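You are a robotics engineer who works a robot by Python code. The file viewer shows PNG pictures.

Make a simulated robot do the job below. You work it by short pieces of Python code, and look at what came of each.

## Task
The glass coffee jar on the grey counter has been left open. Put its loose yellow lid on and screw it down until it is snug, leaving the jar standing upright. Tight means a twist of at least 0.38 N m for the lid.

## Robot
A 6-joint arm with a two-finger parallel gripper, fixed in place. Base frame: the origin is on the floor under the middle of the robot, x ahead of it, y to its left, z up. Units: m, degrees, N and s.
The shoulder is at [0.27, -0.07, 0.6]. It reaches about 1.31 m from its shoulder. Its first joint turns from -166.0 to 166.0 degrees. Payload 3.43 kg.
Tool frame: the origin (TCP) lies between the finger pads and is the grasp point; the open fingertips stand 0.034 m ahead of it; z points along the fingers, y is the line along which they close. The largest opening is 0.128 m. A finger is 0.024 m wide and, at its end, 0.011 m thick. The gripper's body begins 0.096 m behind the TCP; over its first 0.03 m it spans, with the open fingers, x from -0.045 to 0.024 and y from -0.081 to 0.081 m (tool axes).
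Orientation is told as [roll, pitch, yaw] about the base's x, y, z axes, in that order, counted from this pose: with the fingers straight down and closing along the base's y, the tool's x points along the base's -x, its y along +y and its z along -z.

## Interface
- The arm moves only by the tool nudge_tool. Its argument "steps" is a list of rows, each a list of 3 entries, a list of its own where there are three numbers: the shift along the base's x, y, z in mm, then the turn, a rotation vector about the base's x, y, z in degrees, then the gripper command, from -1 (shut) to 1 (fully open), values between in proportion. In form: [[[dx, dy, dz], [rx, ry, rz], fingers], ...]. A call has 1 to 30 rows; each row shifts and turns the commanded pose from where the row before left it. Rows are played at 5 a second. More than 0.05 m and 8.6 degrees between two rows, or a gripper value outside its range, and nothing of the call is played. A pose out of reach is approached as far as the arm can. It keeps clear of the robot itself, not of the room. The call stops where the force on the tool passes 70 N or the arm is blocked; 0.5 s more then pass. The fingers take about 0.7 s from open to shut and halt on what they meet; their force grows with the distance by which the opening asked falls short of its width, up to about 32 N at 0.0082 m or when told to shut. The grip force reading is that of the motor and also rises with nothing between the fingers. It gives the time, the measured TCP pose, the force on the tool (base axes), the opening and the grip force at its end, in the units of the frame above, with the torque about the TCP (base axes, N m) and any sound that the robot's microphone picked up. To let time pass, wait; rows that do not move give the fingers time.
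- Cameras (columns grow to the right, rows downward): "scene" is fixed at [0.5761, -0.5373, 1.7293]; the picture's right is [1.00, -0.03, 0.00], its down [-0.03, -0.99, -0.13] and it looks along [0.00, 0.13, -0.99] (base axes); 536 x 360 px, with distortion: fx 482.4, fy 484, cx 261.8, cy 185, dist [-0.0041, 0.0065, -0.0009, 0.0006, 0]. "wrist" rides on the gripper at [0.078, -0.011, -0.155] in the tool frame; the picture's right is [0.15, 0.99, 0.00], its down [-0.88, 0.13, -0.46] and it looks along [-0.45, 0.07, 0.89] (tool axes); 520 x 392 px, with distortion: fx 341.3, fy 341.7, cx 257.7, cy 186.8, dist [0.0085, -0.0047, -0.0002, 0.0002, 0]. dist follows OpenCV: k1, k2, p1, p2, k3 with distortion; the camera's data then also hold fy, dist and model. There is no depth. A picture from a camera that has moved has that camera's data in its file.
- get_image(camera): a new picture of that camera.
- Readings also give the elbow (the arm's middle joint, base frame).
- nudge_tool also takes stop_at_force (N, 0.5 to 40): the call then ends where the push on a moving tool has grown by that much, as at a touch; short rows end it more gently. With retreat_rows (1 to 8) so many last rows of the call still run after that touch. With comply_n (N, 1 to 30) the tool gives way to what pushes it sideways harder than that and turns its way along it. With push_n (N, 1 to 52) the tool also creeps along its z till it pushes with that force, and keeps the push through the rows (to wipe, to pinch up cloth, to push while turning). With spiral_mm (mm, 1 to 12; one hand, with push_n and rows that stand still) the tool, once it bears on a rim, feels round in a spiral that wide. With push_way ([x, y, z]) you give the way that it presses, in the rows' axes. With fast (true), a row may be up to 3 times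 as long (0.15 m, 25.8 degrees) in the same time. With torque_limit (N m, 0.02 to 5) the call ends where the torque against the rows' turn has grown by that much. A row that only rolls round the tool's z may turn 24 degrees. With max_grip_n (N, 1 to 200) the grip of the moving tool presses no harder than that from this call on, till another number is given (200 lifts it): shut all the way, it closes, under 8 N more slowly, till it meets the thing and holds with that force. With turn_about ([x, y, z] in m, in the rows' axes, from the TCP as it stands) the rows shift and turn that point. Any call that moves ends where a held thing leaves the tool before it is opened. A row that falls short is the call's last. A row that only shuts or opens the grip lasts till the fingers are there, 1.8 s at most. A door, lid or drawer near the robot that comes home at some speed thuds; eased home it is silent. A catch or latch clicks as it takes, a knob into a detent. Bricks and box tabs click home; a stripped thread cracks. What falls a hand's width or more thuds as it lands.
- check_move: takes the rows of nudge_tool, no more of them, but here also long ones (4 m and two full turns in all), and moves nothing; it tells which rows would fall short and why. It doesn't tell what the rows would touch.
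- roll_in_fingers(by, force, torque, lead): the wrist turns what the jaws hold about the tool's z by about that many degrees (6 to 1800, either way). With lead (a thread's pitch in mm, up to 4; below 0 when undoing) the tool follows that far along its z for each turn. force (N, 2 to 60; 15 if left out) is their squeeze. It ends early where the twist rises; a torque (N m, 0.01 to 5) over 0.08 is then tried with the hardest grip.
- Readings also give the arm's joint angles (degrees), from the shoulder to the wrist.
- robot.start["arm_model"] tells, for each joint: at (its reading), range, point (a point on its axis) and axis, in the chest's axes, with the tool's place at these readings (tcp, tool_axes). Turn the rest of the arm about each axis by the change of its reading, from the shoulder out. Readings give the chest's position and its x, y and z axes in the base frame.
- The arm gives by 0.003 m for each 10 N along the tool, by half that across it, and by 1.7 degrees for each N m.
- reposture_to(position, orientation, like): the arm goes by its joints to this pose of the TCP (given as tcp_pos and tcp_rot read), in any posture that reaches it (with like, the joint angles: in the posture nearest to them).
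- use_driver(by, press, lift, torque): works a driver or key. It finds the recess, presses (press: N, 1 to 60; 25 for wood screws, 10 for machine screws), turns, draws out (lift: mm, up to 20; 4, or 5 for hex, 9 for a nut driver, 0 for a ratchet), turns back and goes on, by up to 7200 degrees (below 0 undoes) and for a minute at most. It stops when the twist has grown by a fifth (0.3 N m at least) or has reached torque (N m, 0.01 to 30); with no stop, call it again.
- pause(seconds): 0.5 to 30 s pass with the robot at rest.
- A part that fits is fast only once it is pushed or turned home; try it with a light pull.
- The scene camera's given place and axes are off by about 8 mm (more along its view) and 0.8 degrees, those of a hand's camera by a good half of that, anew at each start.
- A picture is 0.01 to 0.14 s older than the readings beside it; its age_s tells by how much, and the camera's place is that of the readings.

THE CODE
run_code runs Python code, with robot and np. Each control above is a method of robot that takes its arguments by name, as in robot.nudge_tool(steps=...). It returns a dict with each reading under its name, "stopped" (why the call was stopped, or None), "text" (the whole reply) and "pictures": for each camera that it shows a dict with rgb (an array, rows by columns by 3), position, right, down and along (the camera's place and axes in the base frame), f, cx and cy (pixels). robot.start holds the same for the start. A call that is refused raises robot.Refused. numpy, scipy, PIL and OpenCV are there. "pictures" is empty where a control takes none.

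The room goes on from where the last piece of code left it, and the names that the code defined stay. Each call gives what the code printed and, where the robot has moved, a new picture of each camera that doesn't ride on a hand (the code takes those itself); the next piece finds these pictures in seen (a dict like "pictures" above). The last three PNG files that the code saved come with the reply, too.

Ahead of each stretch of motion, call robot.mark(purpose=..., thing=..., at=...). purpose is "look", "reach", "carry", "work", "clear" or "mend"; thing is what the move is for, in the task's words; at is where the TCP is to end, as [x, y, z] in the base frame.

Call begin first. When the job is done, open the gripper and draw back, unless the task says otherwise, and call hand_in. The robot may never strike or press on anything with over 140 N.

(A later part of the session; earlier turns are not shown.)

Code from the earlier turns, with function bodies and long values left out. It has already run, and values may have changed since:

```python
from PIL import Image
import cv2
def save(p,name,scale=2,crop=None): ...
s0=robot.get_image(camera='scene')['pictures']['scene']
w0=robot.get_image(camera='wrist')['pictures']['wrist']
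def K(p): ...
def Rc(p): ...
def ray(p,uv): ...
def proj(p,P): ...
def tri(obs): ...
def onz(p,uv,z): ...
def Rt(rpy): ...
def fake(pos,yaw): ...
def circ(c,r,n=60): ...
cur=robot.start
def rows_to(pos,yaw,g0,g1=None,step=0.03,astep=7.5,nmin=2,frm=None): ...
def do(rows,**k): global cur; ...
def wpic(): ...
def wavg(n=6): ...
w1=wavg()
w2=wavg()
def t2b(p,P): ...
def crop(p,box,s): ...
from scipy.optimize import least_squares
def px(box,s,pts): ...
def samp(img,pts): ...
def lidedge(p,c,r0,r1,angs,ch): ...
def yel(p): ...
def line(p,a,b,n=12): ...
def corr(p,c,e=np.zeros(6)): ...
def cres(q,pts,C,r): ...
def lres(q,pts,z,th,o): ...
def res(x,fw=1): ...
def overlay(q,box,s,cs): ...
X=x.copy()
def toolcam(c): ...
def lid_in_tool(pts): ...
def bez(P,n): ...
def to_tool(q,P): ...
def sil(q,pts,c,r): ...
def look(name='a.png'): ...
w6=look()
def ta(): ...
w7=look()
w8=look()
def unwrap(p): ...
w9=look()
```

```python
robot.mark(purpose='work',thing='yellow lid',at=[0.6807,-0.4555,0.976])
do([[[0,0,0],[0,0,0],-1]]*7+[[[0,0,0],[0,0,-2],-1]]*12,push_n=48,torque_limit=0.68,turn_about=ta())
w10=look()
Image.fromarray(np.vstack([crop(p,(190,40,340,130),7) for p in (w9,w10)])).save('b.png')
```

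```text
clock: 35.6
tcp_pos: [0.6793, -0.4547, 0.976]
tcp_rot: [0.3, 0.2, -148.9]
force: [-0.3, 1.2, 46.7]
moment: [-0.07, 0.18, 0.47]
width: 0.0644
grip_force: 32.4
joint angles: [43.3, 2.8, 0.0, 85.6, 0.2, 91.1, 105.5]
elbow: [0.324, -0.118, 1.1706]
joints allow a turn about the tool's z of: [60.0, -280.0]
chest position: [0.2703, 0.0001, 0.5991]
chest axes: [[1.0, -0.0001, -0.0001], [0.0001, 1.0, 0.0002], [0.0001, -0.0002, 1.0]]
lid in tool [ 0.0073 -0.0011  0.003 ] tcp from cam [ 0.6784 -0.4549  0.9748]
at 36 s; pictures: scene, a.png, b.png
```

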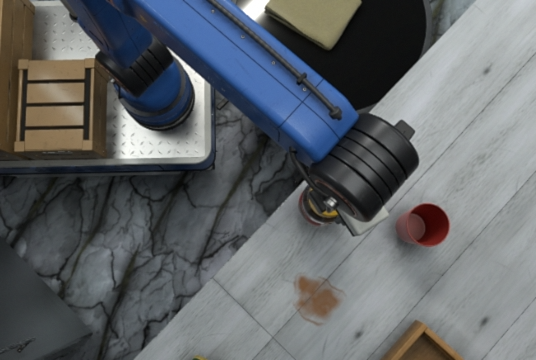

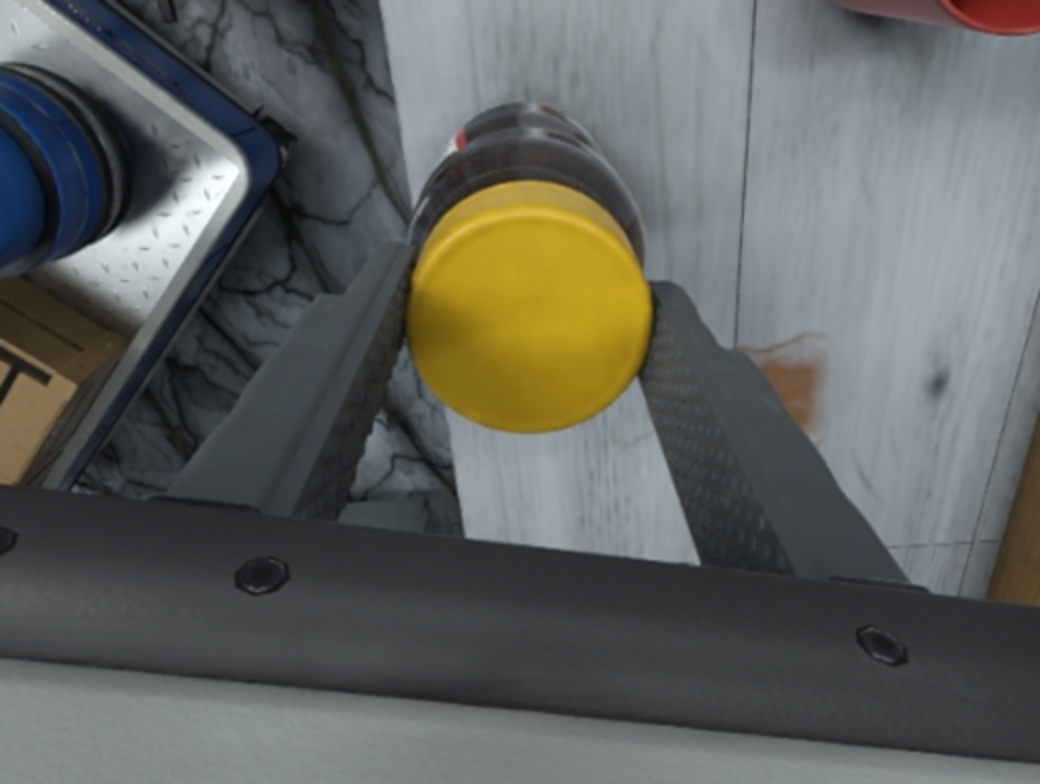

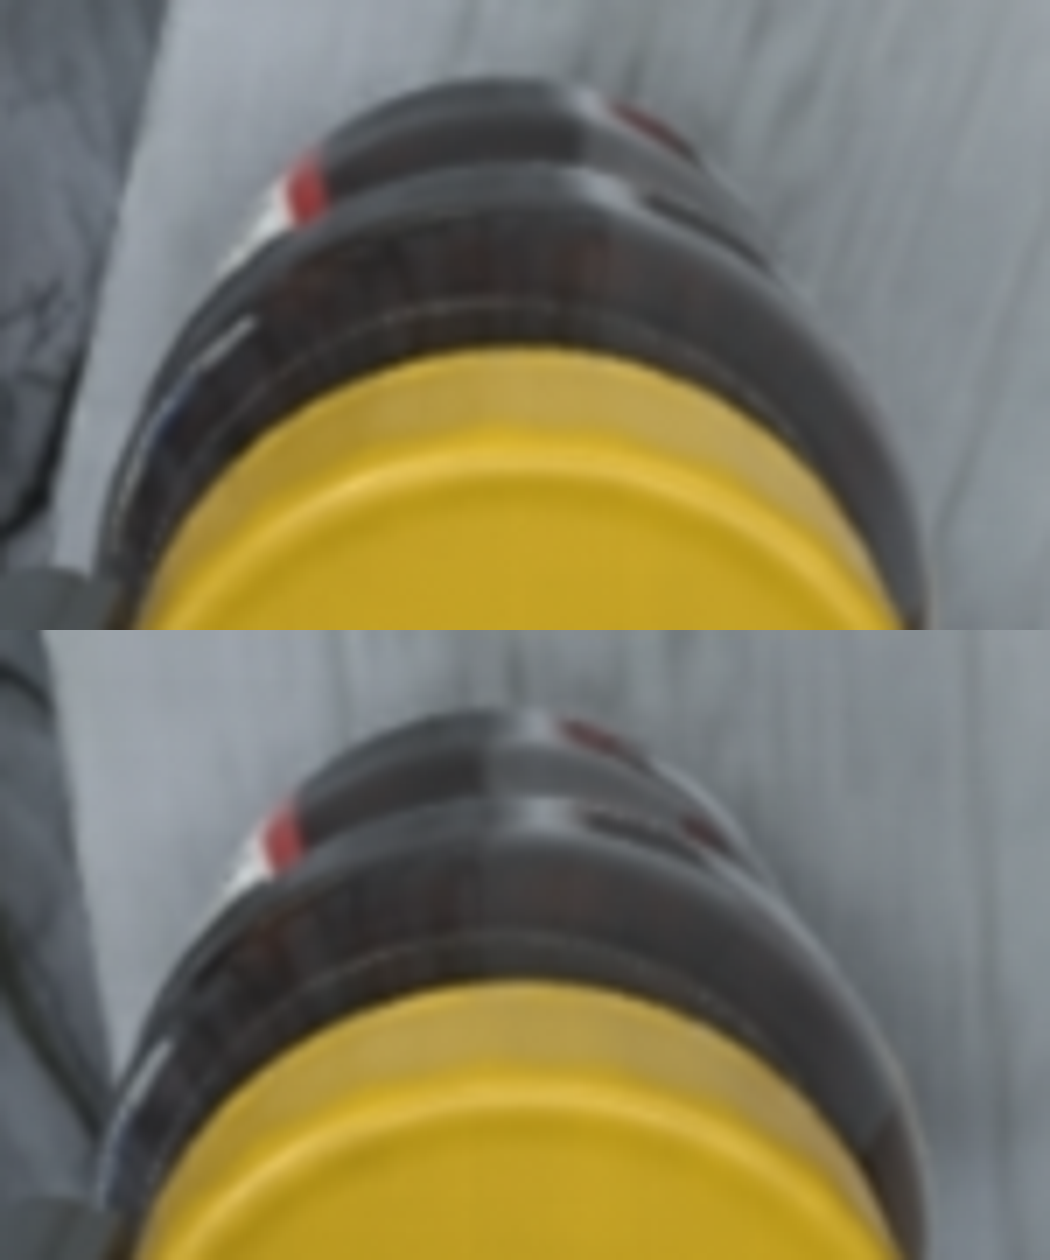

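```python
robot.mark(purpose='work',thing='yellow lid',at=[0.680,-0.455,0.975])
do([[[0,0,0],[0,0,0],-1]]*2+[[[0,0,0],[0,0,-2.5],-1]]*4,push_n=52,torque_limit=0.2,turn_about=ta())
w11=look()
Image.fromarray(np.vstack([crop(p,(190,40,340,130),7) for p in (w10,w11)])).save('b.png')
```

```text
clock: 37.2
tcp_pos: [0.6796, -0.4533, 0.9735]
tcp_rot: [0.1, 0.4, -158.9]
force: [-1.8, 2.4, 51.2]
moment: [0.06, -0.02, 0.53]
width: 0.0644
grip_force: 31.7
joint angles: [43.3, 2.9, 0.0, 85.7, 0.3, 91.1, 115.6]
elbow: [0.3238, -0.1217, 1.1685]
joints allow a turn about the tool's z of: [50.0, -290.0]
chest position: [0.2703, 0.0003, 0.5991]
chest axes: [[1.0, 0.0001, 0.0], [-0.0001, 1.0, 0.0], [0.0, 0.0, 1.0]]
lid in tool [ 0.0073 -0.0013  0.0017] tcp from cam [ 0.6801 -0.4537  0.9739]
at 37 s; pictures: scene, a.png, b.png
```

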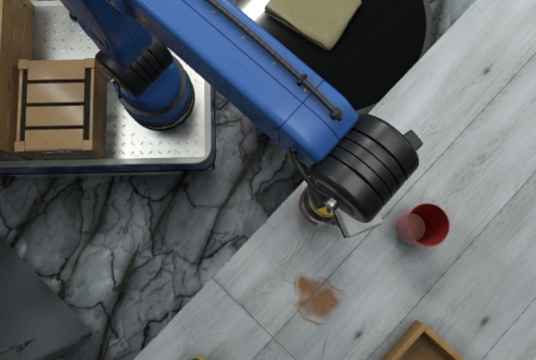

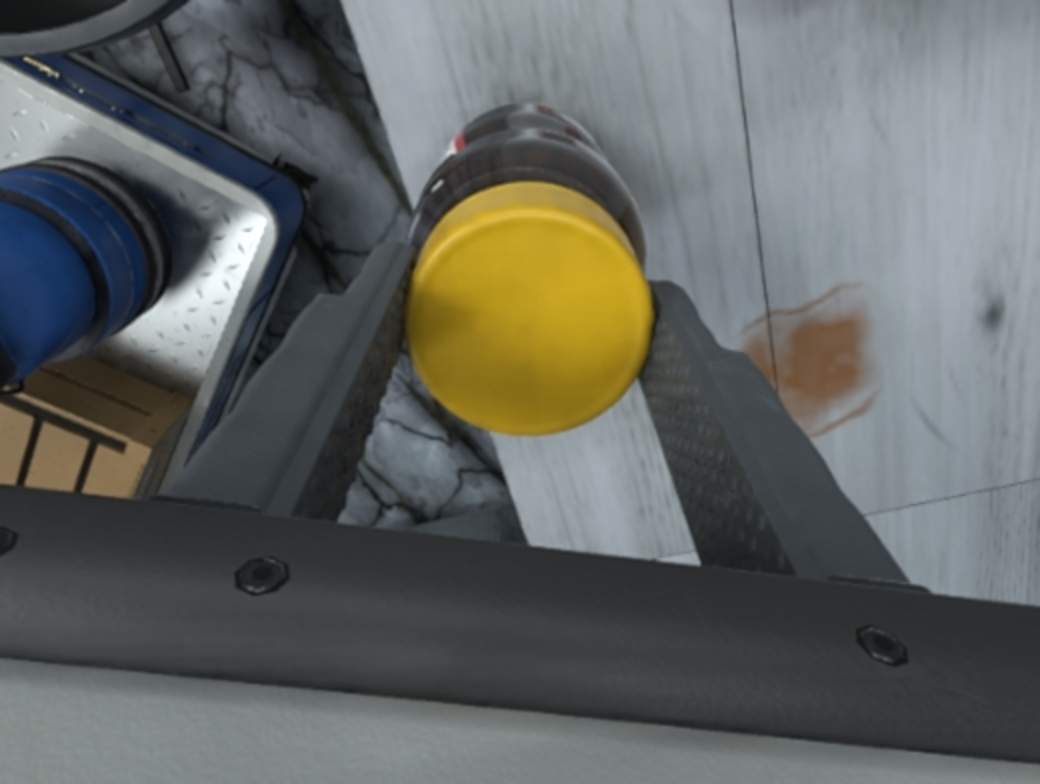

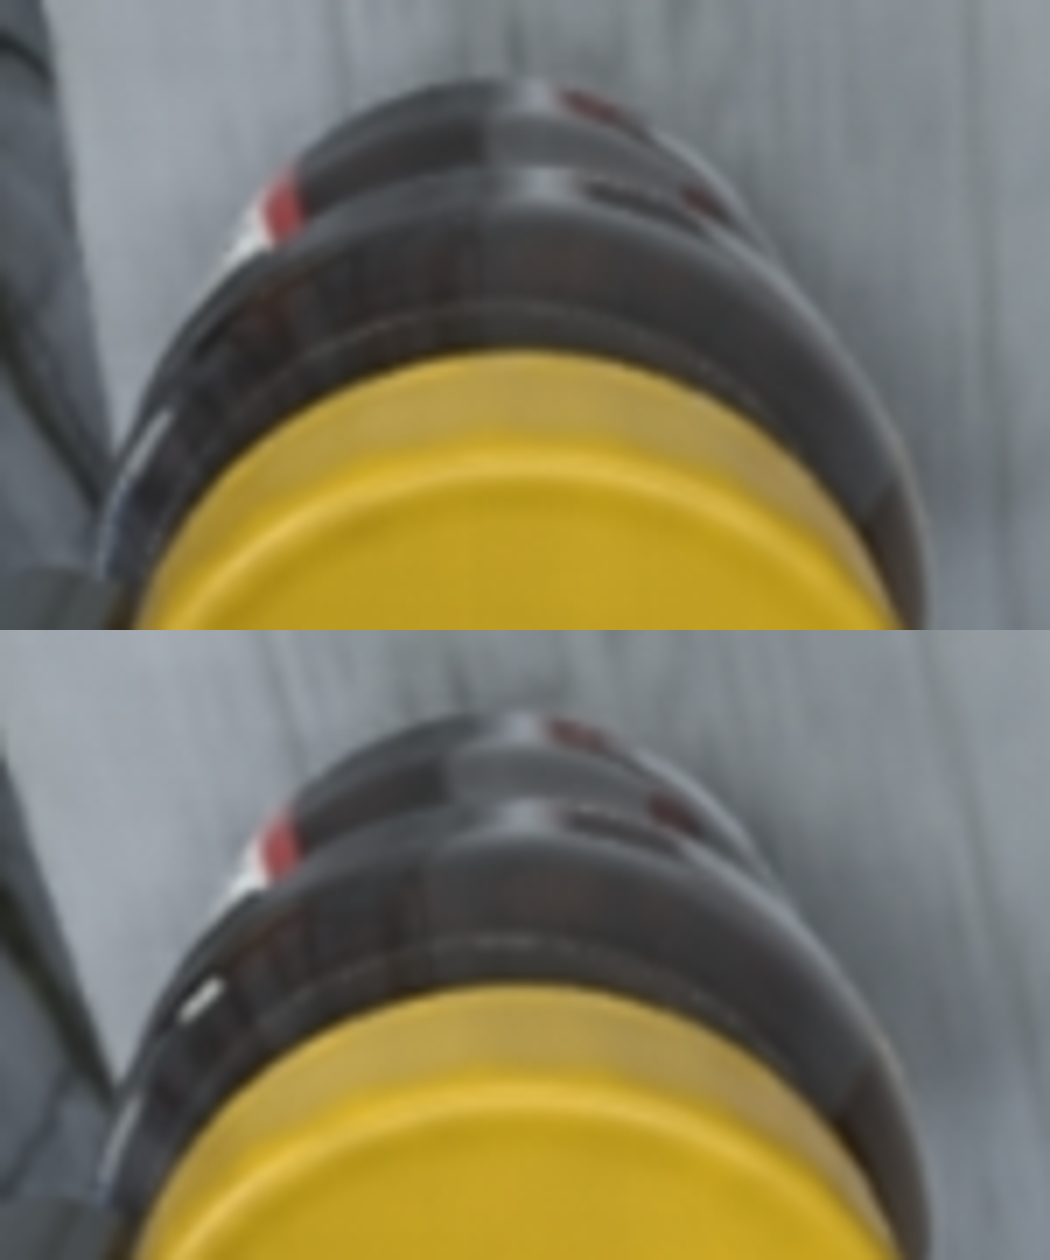

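```python
robot.mark(purpose='clear',thing='yellow lid',at=[0.62,-0.39,1.11])
do([[[0,0,0],[0,0,0],-1]]*6,push_n=1)
if abs(cur['force'][2])<6:
    path=bez([[0,0,0],[0,0,80],[0,0,115],[-60,65,135]],9)
    do([[[0,0,0],[0,0,0],0.5]]+[[d.tolist(),[0,0,0],min(1,.7+.15*i)] for i,d in enumerate(np.diff(path,axis=0))])
w12=wavg();save(w12,'a.png',2)
s1=robot.get_image(camera='scene')['pictures']['scene']
Image.fromarray(np.hstack([crop(p,(270,150,470,350),4) for p in (s0,s1)])).save('b.png')
```

```text
clock: 38.5
tcp_pos: [0.6798, -0.4553, 0.9757]
tcp_rot: [-0.3, 0.2, -160.1]
force: [-0.9, 1.7, 0.1]
mean force: [-0.81, 2.51, 12.74]
moment: [0.15, -0.05, -0.01]
width: 0.0643
grip_force: 32.4
joint angles: [43.3, 3.1, 0.0, 85.2, 0.3, 91.8, 116.8]
elbow: [0.3261, -0.1218, 1.1697]
joints allow a turn about the tool's z of: [50.0, -290.0]
chest position: [0.2713, -0.0007, 0.5987]
chest axes: [[1.0, 0.0, -0.0014], [0.0, 1.0, 0.0015], [0.0014, -0.0015, 1.0]]
clock: 41.5
tcp_pos: [0.6214, -0.3926, 1.1087]
tcp_rot: [-0.1, 0.2, -160.1]
force: [-0.1, 1.1, -1.0]
moment: [-0.01, 0.01, 0.01]
width: 0.1276
grip_force: 0.0
joint angles: [42.7, -2.2, 0.0, 74.8, 0.2, 107.4, 117.5]
elbow: [0.2845, -0.0867, 1.1736]
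joints allow a turn about the tool's z of: [50.0, -290.0]
chest position: [0.2712, -0.0006, 0.5987]
chest axes: [[1.0, 0.0, -0.0014], [0.0, 1.0, 0.0014], [0.0014, -0.0014, 1.0]]
at 41 s; pictures: scene, a.png, b.png
```

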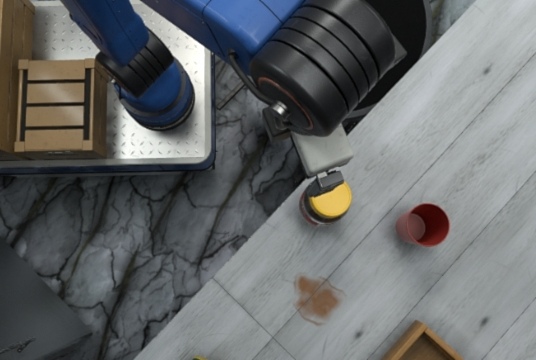

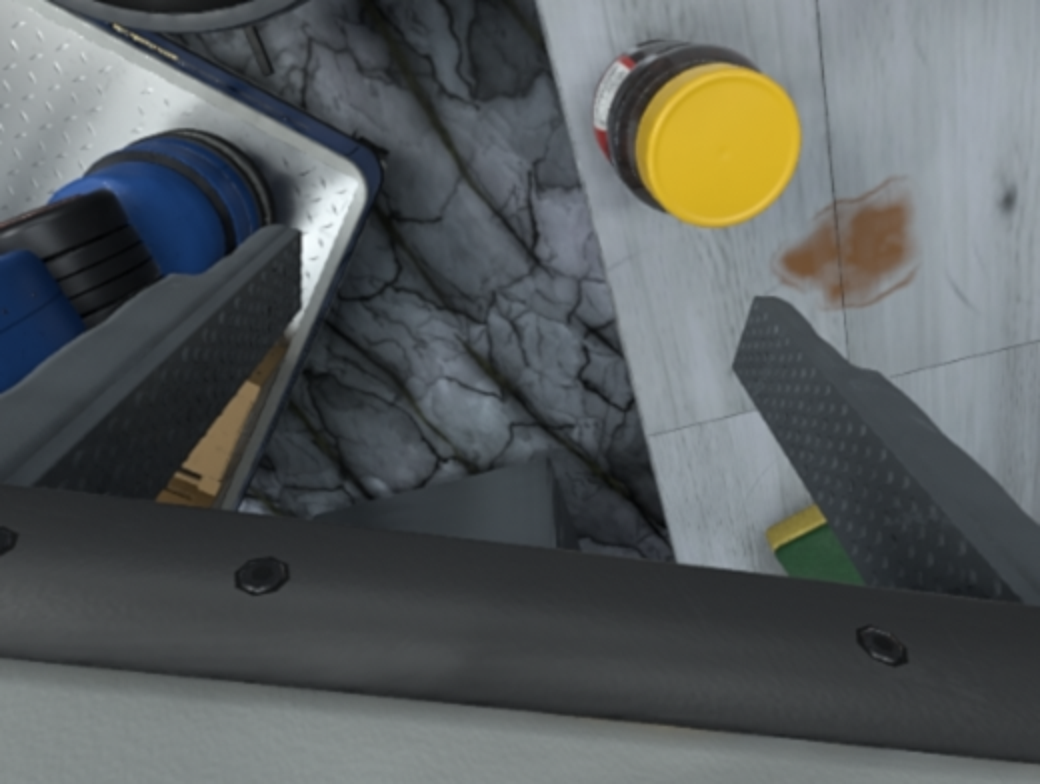

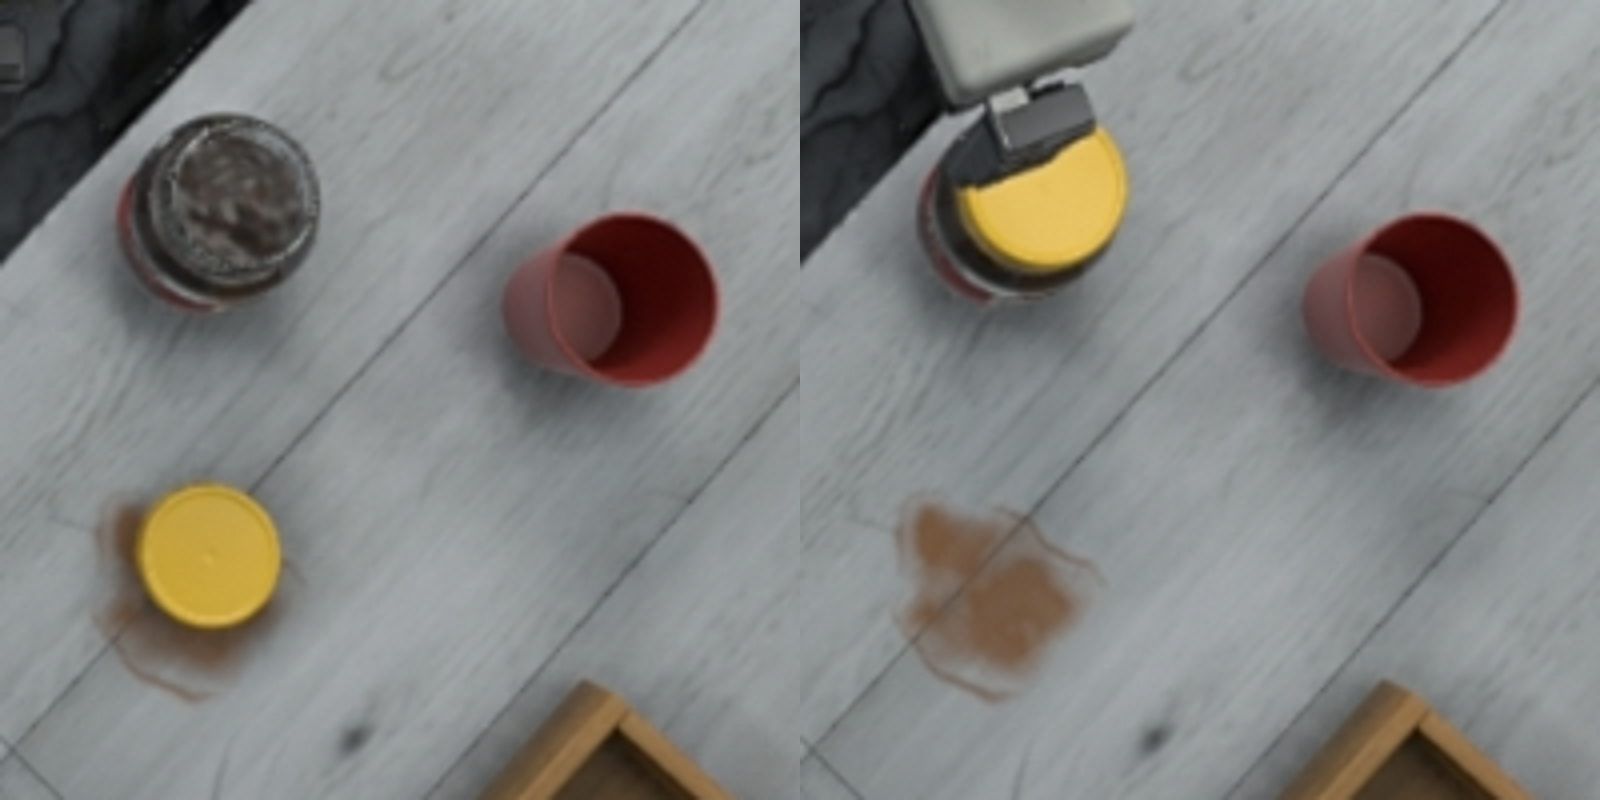

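```python
q=corr(w12,X[:6]);e=lidedge(w12,(362,75),30,46,np.r_[-50:110:6],yel(w12))
c=least_squares(lambda c:cres(q,e,c,X[9]),[.68,-.455,.964],x_scale=.001).x;print('lid top',c,'rim was',X[10:13])
Image.fromarray(overlay(q,(285,10,410,125),7,[(c,X[9]),((c[0],c[1],X[14]),.038)])).save('a.png')
Image.fromarray(np.vstack([unwrap(p) for p in (w0,w12)])).save('b.png')
```

```text
lid top [ 0.6795 -0.4539  0.9608] rim was [ 0.6803 -0.4566  0.9618]
at 41 s; pictures: a.png, b.png
```

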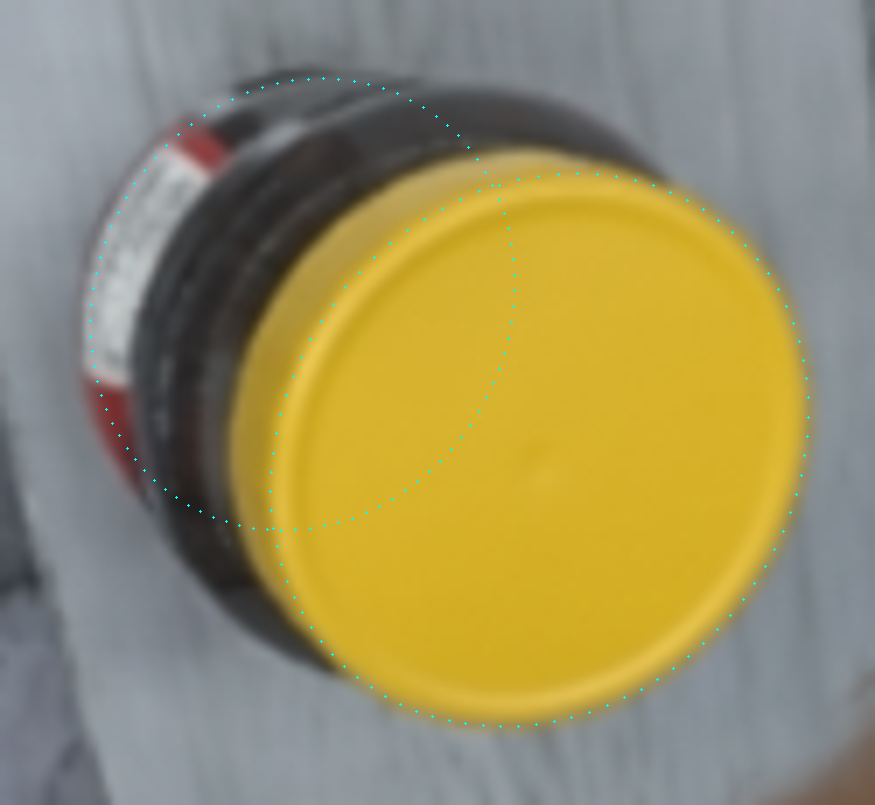

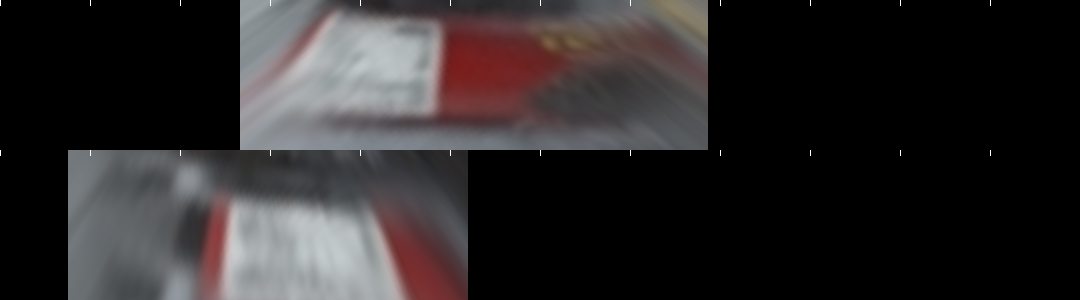

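Request:
hand_in()

```text
Handed in.
```

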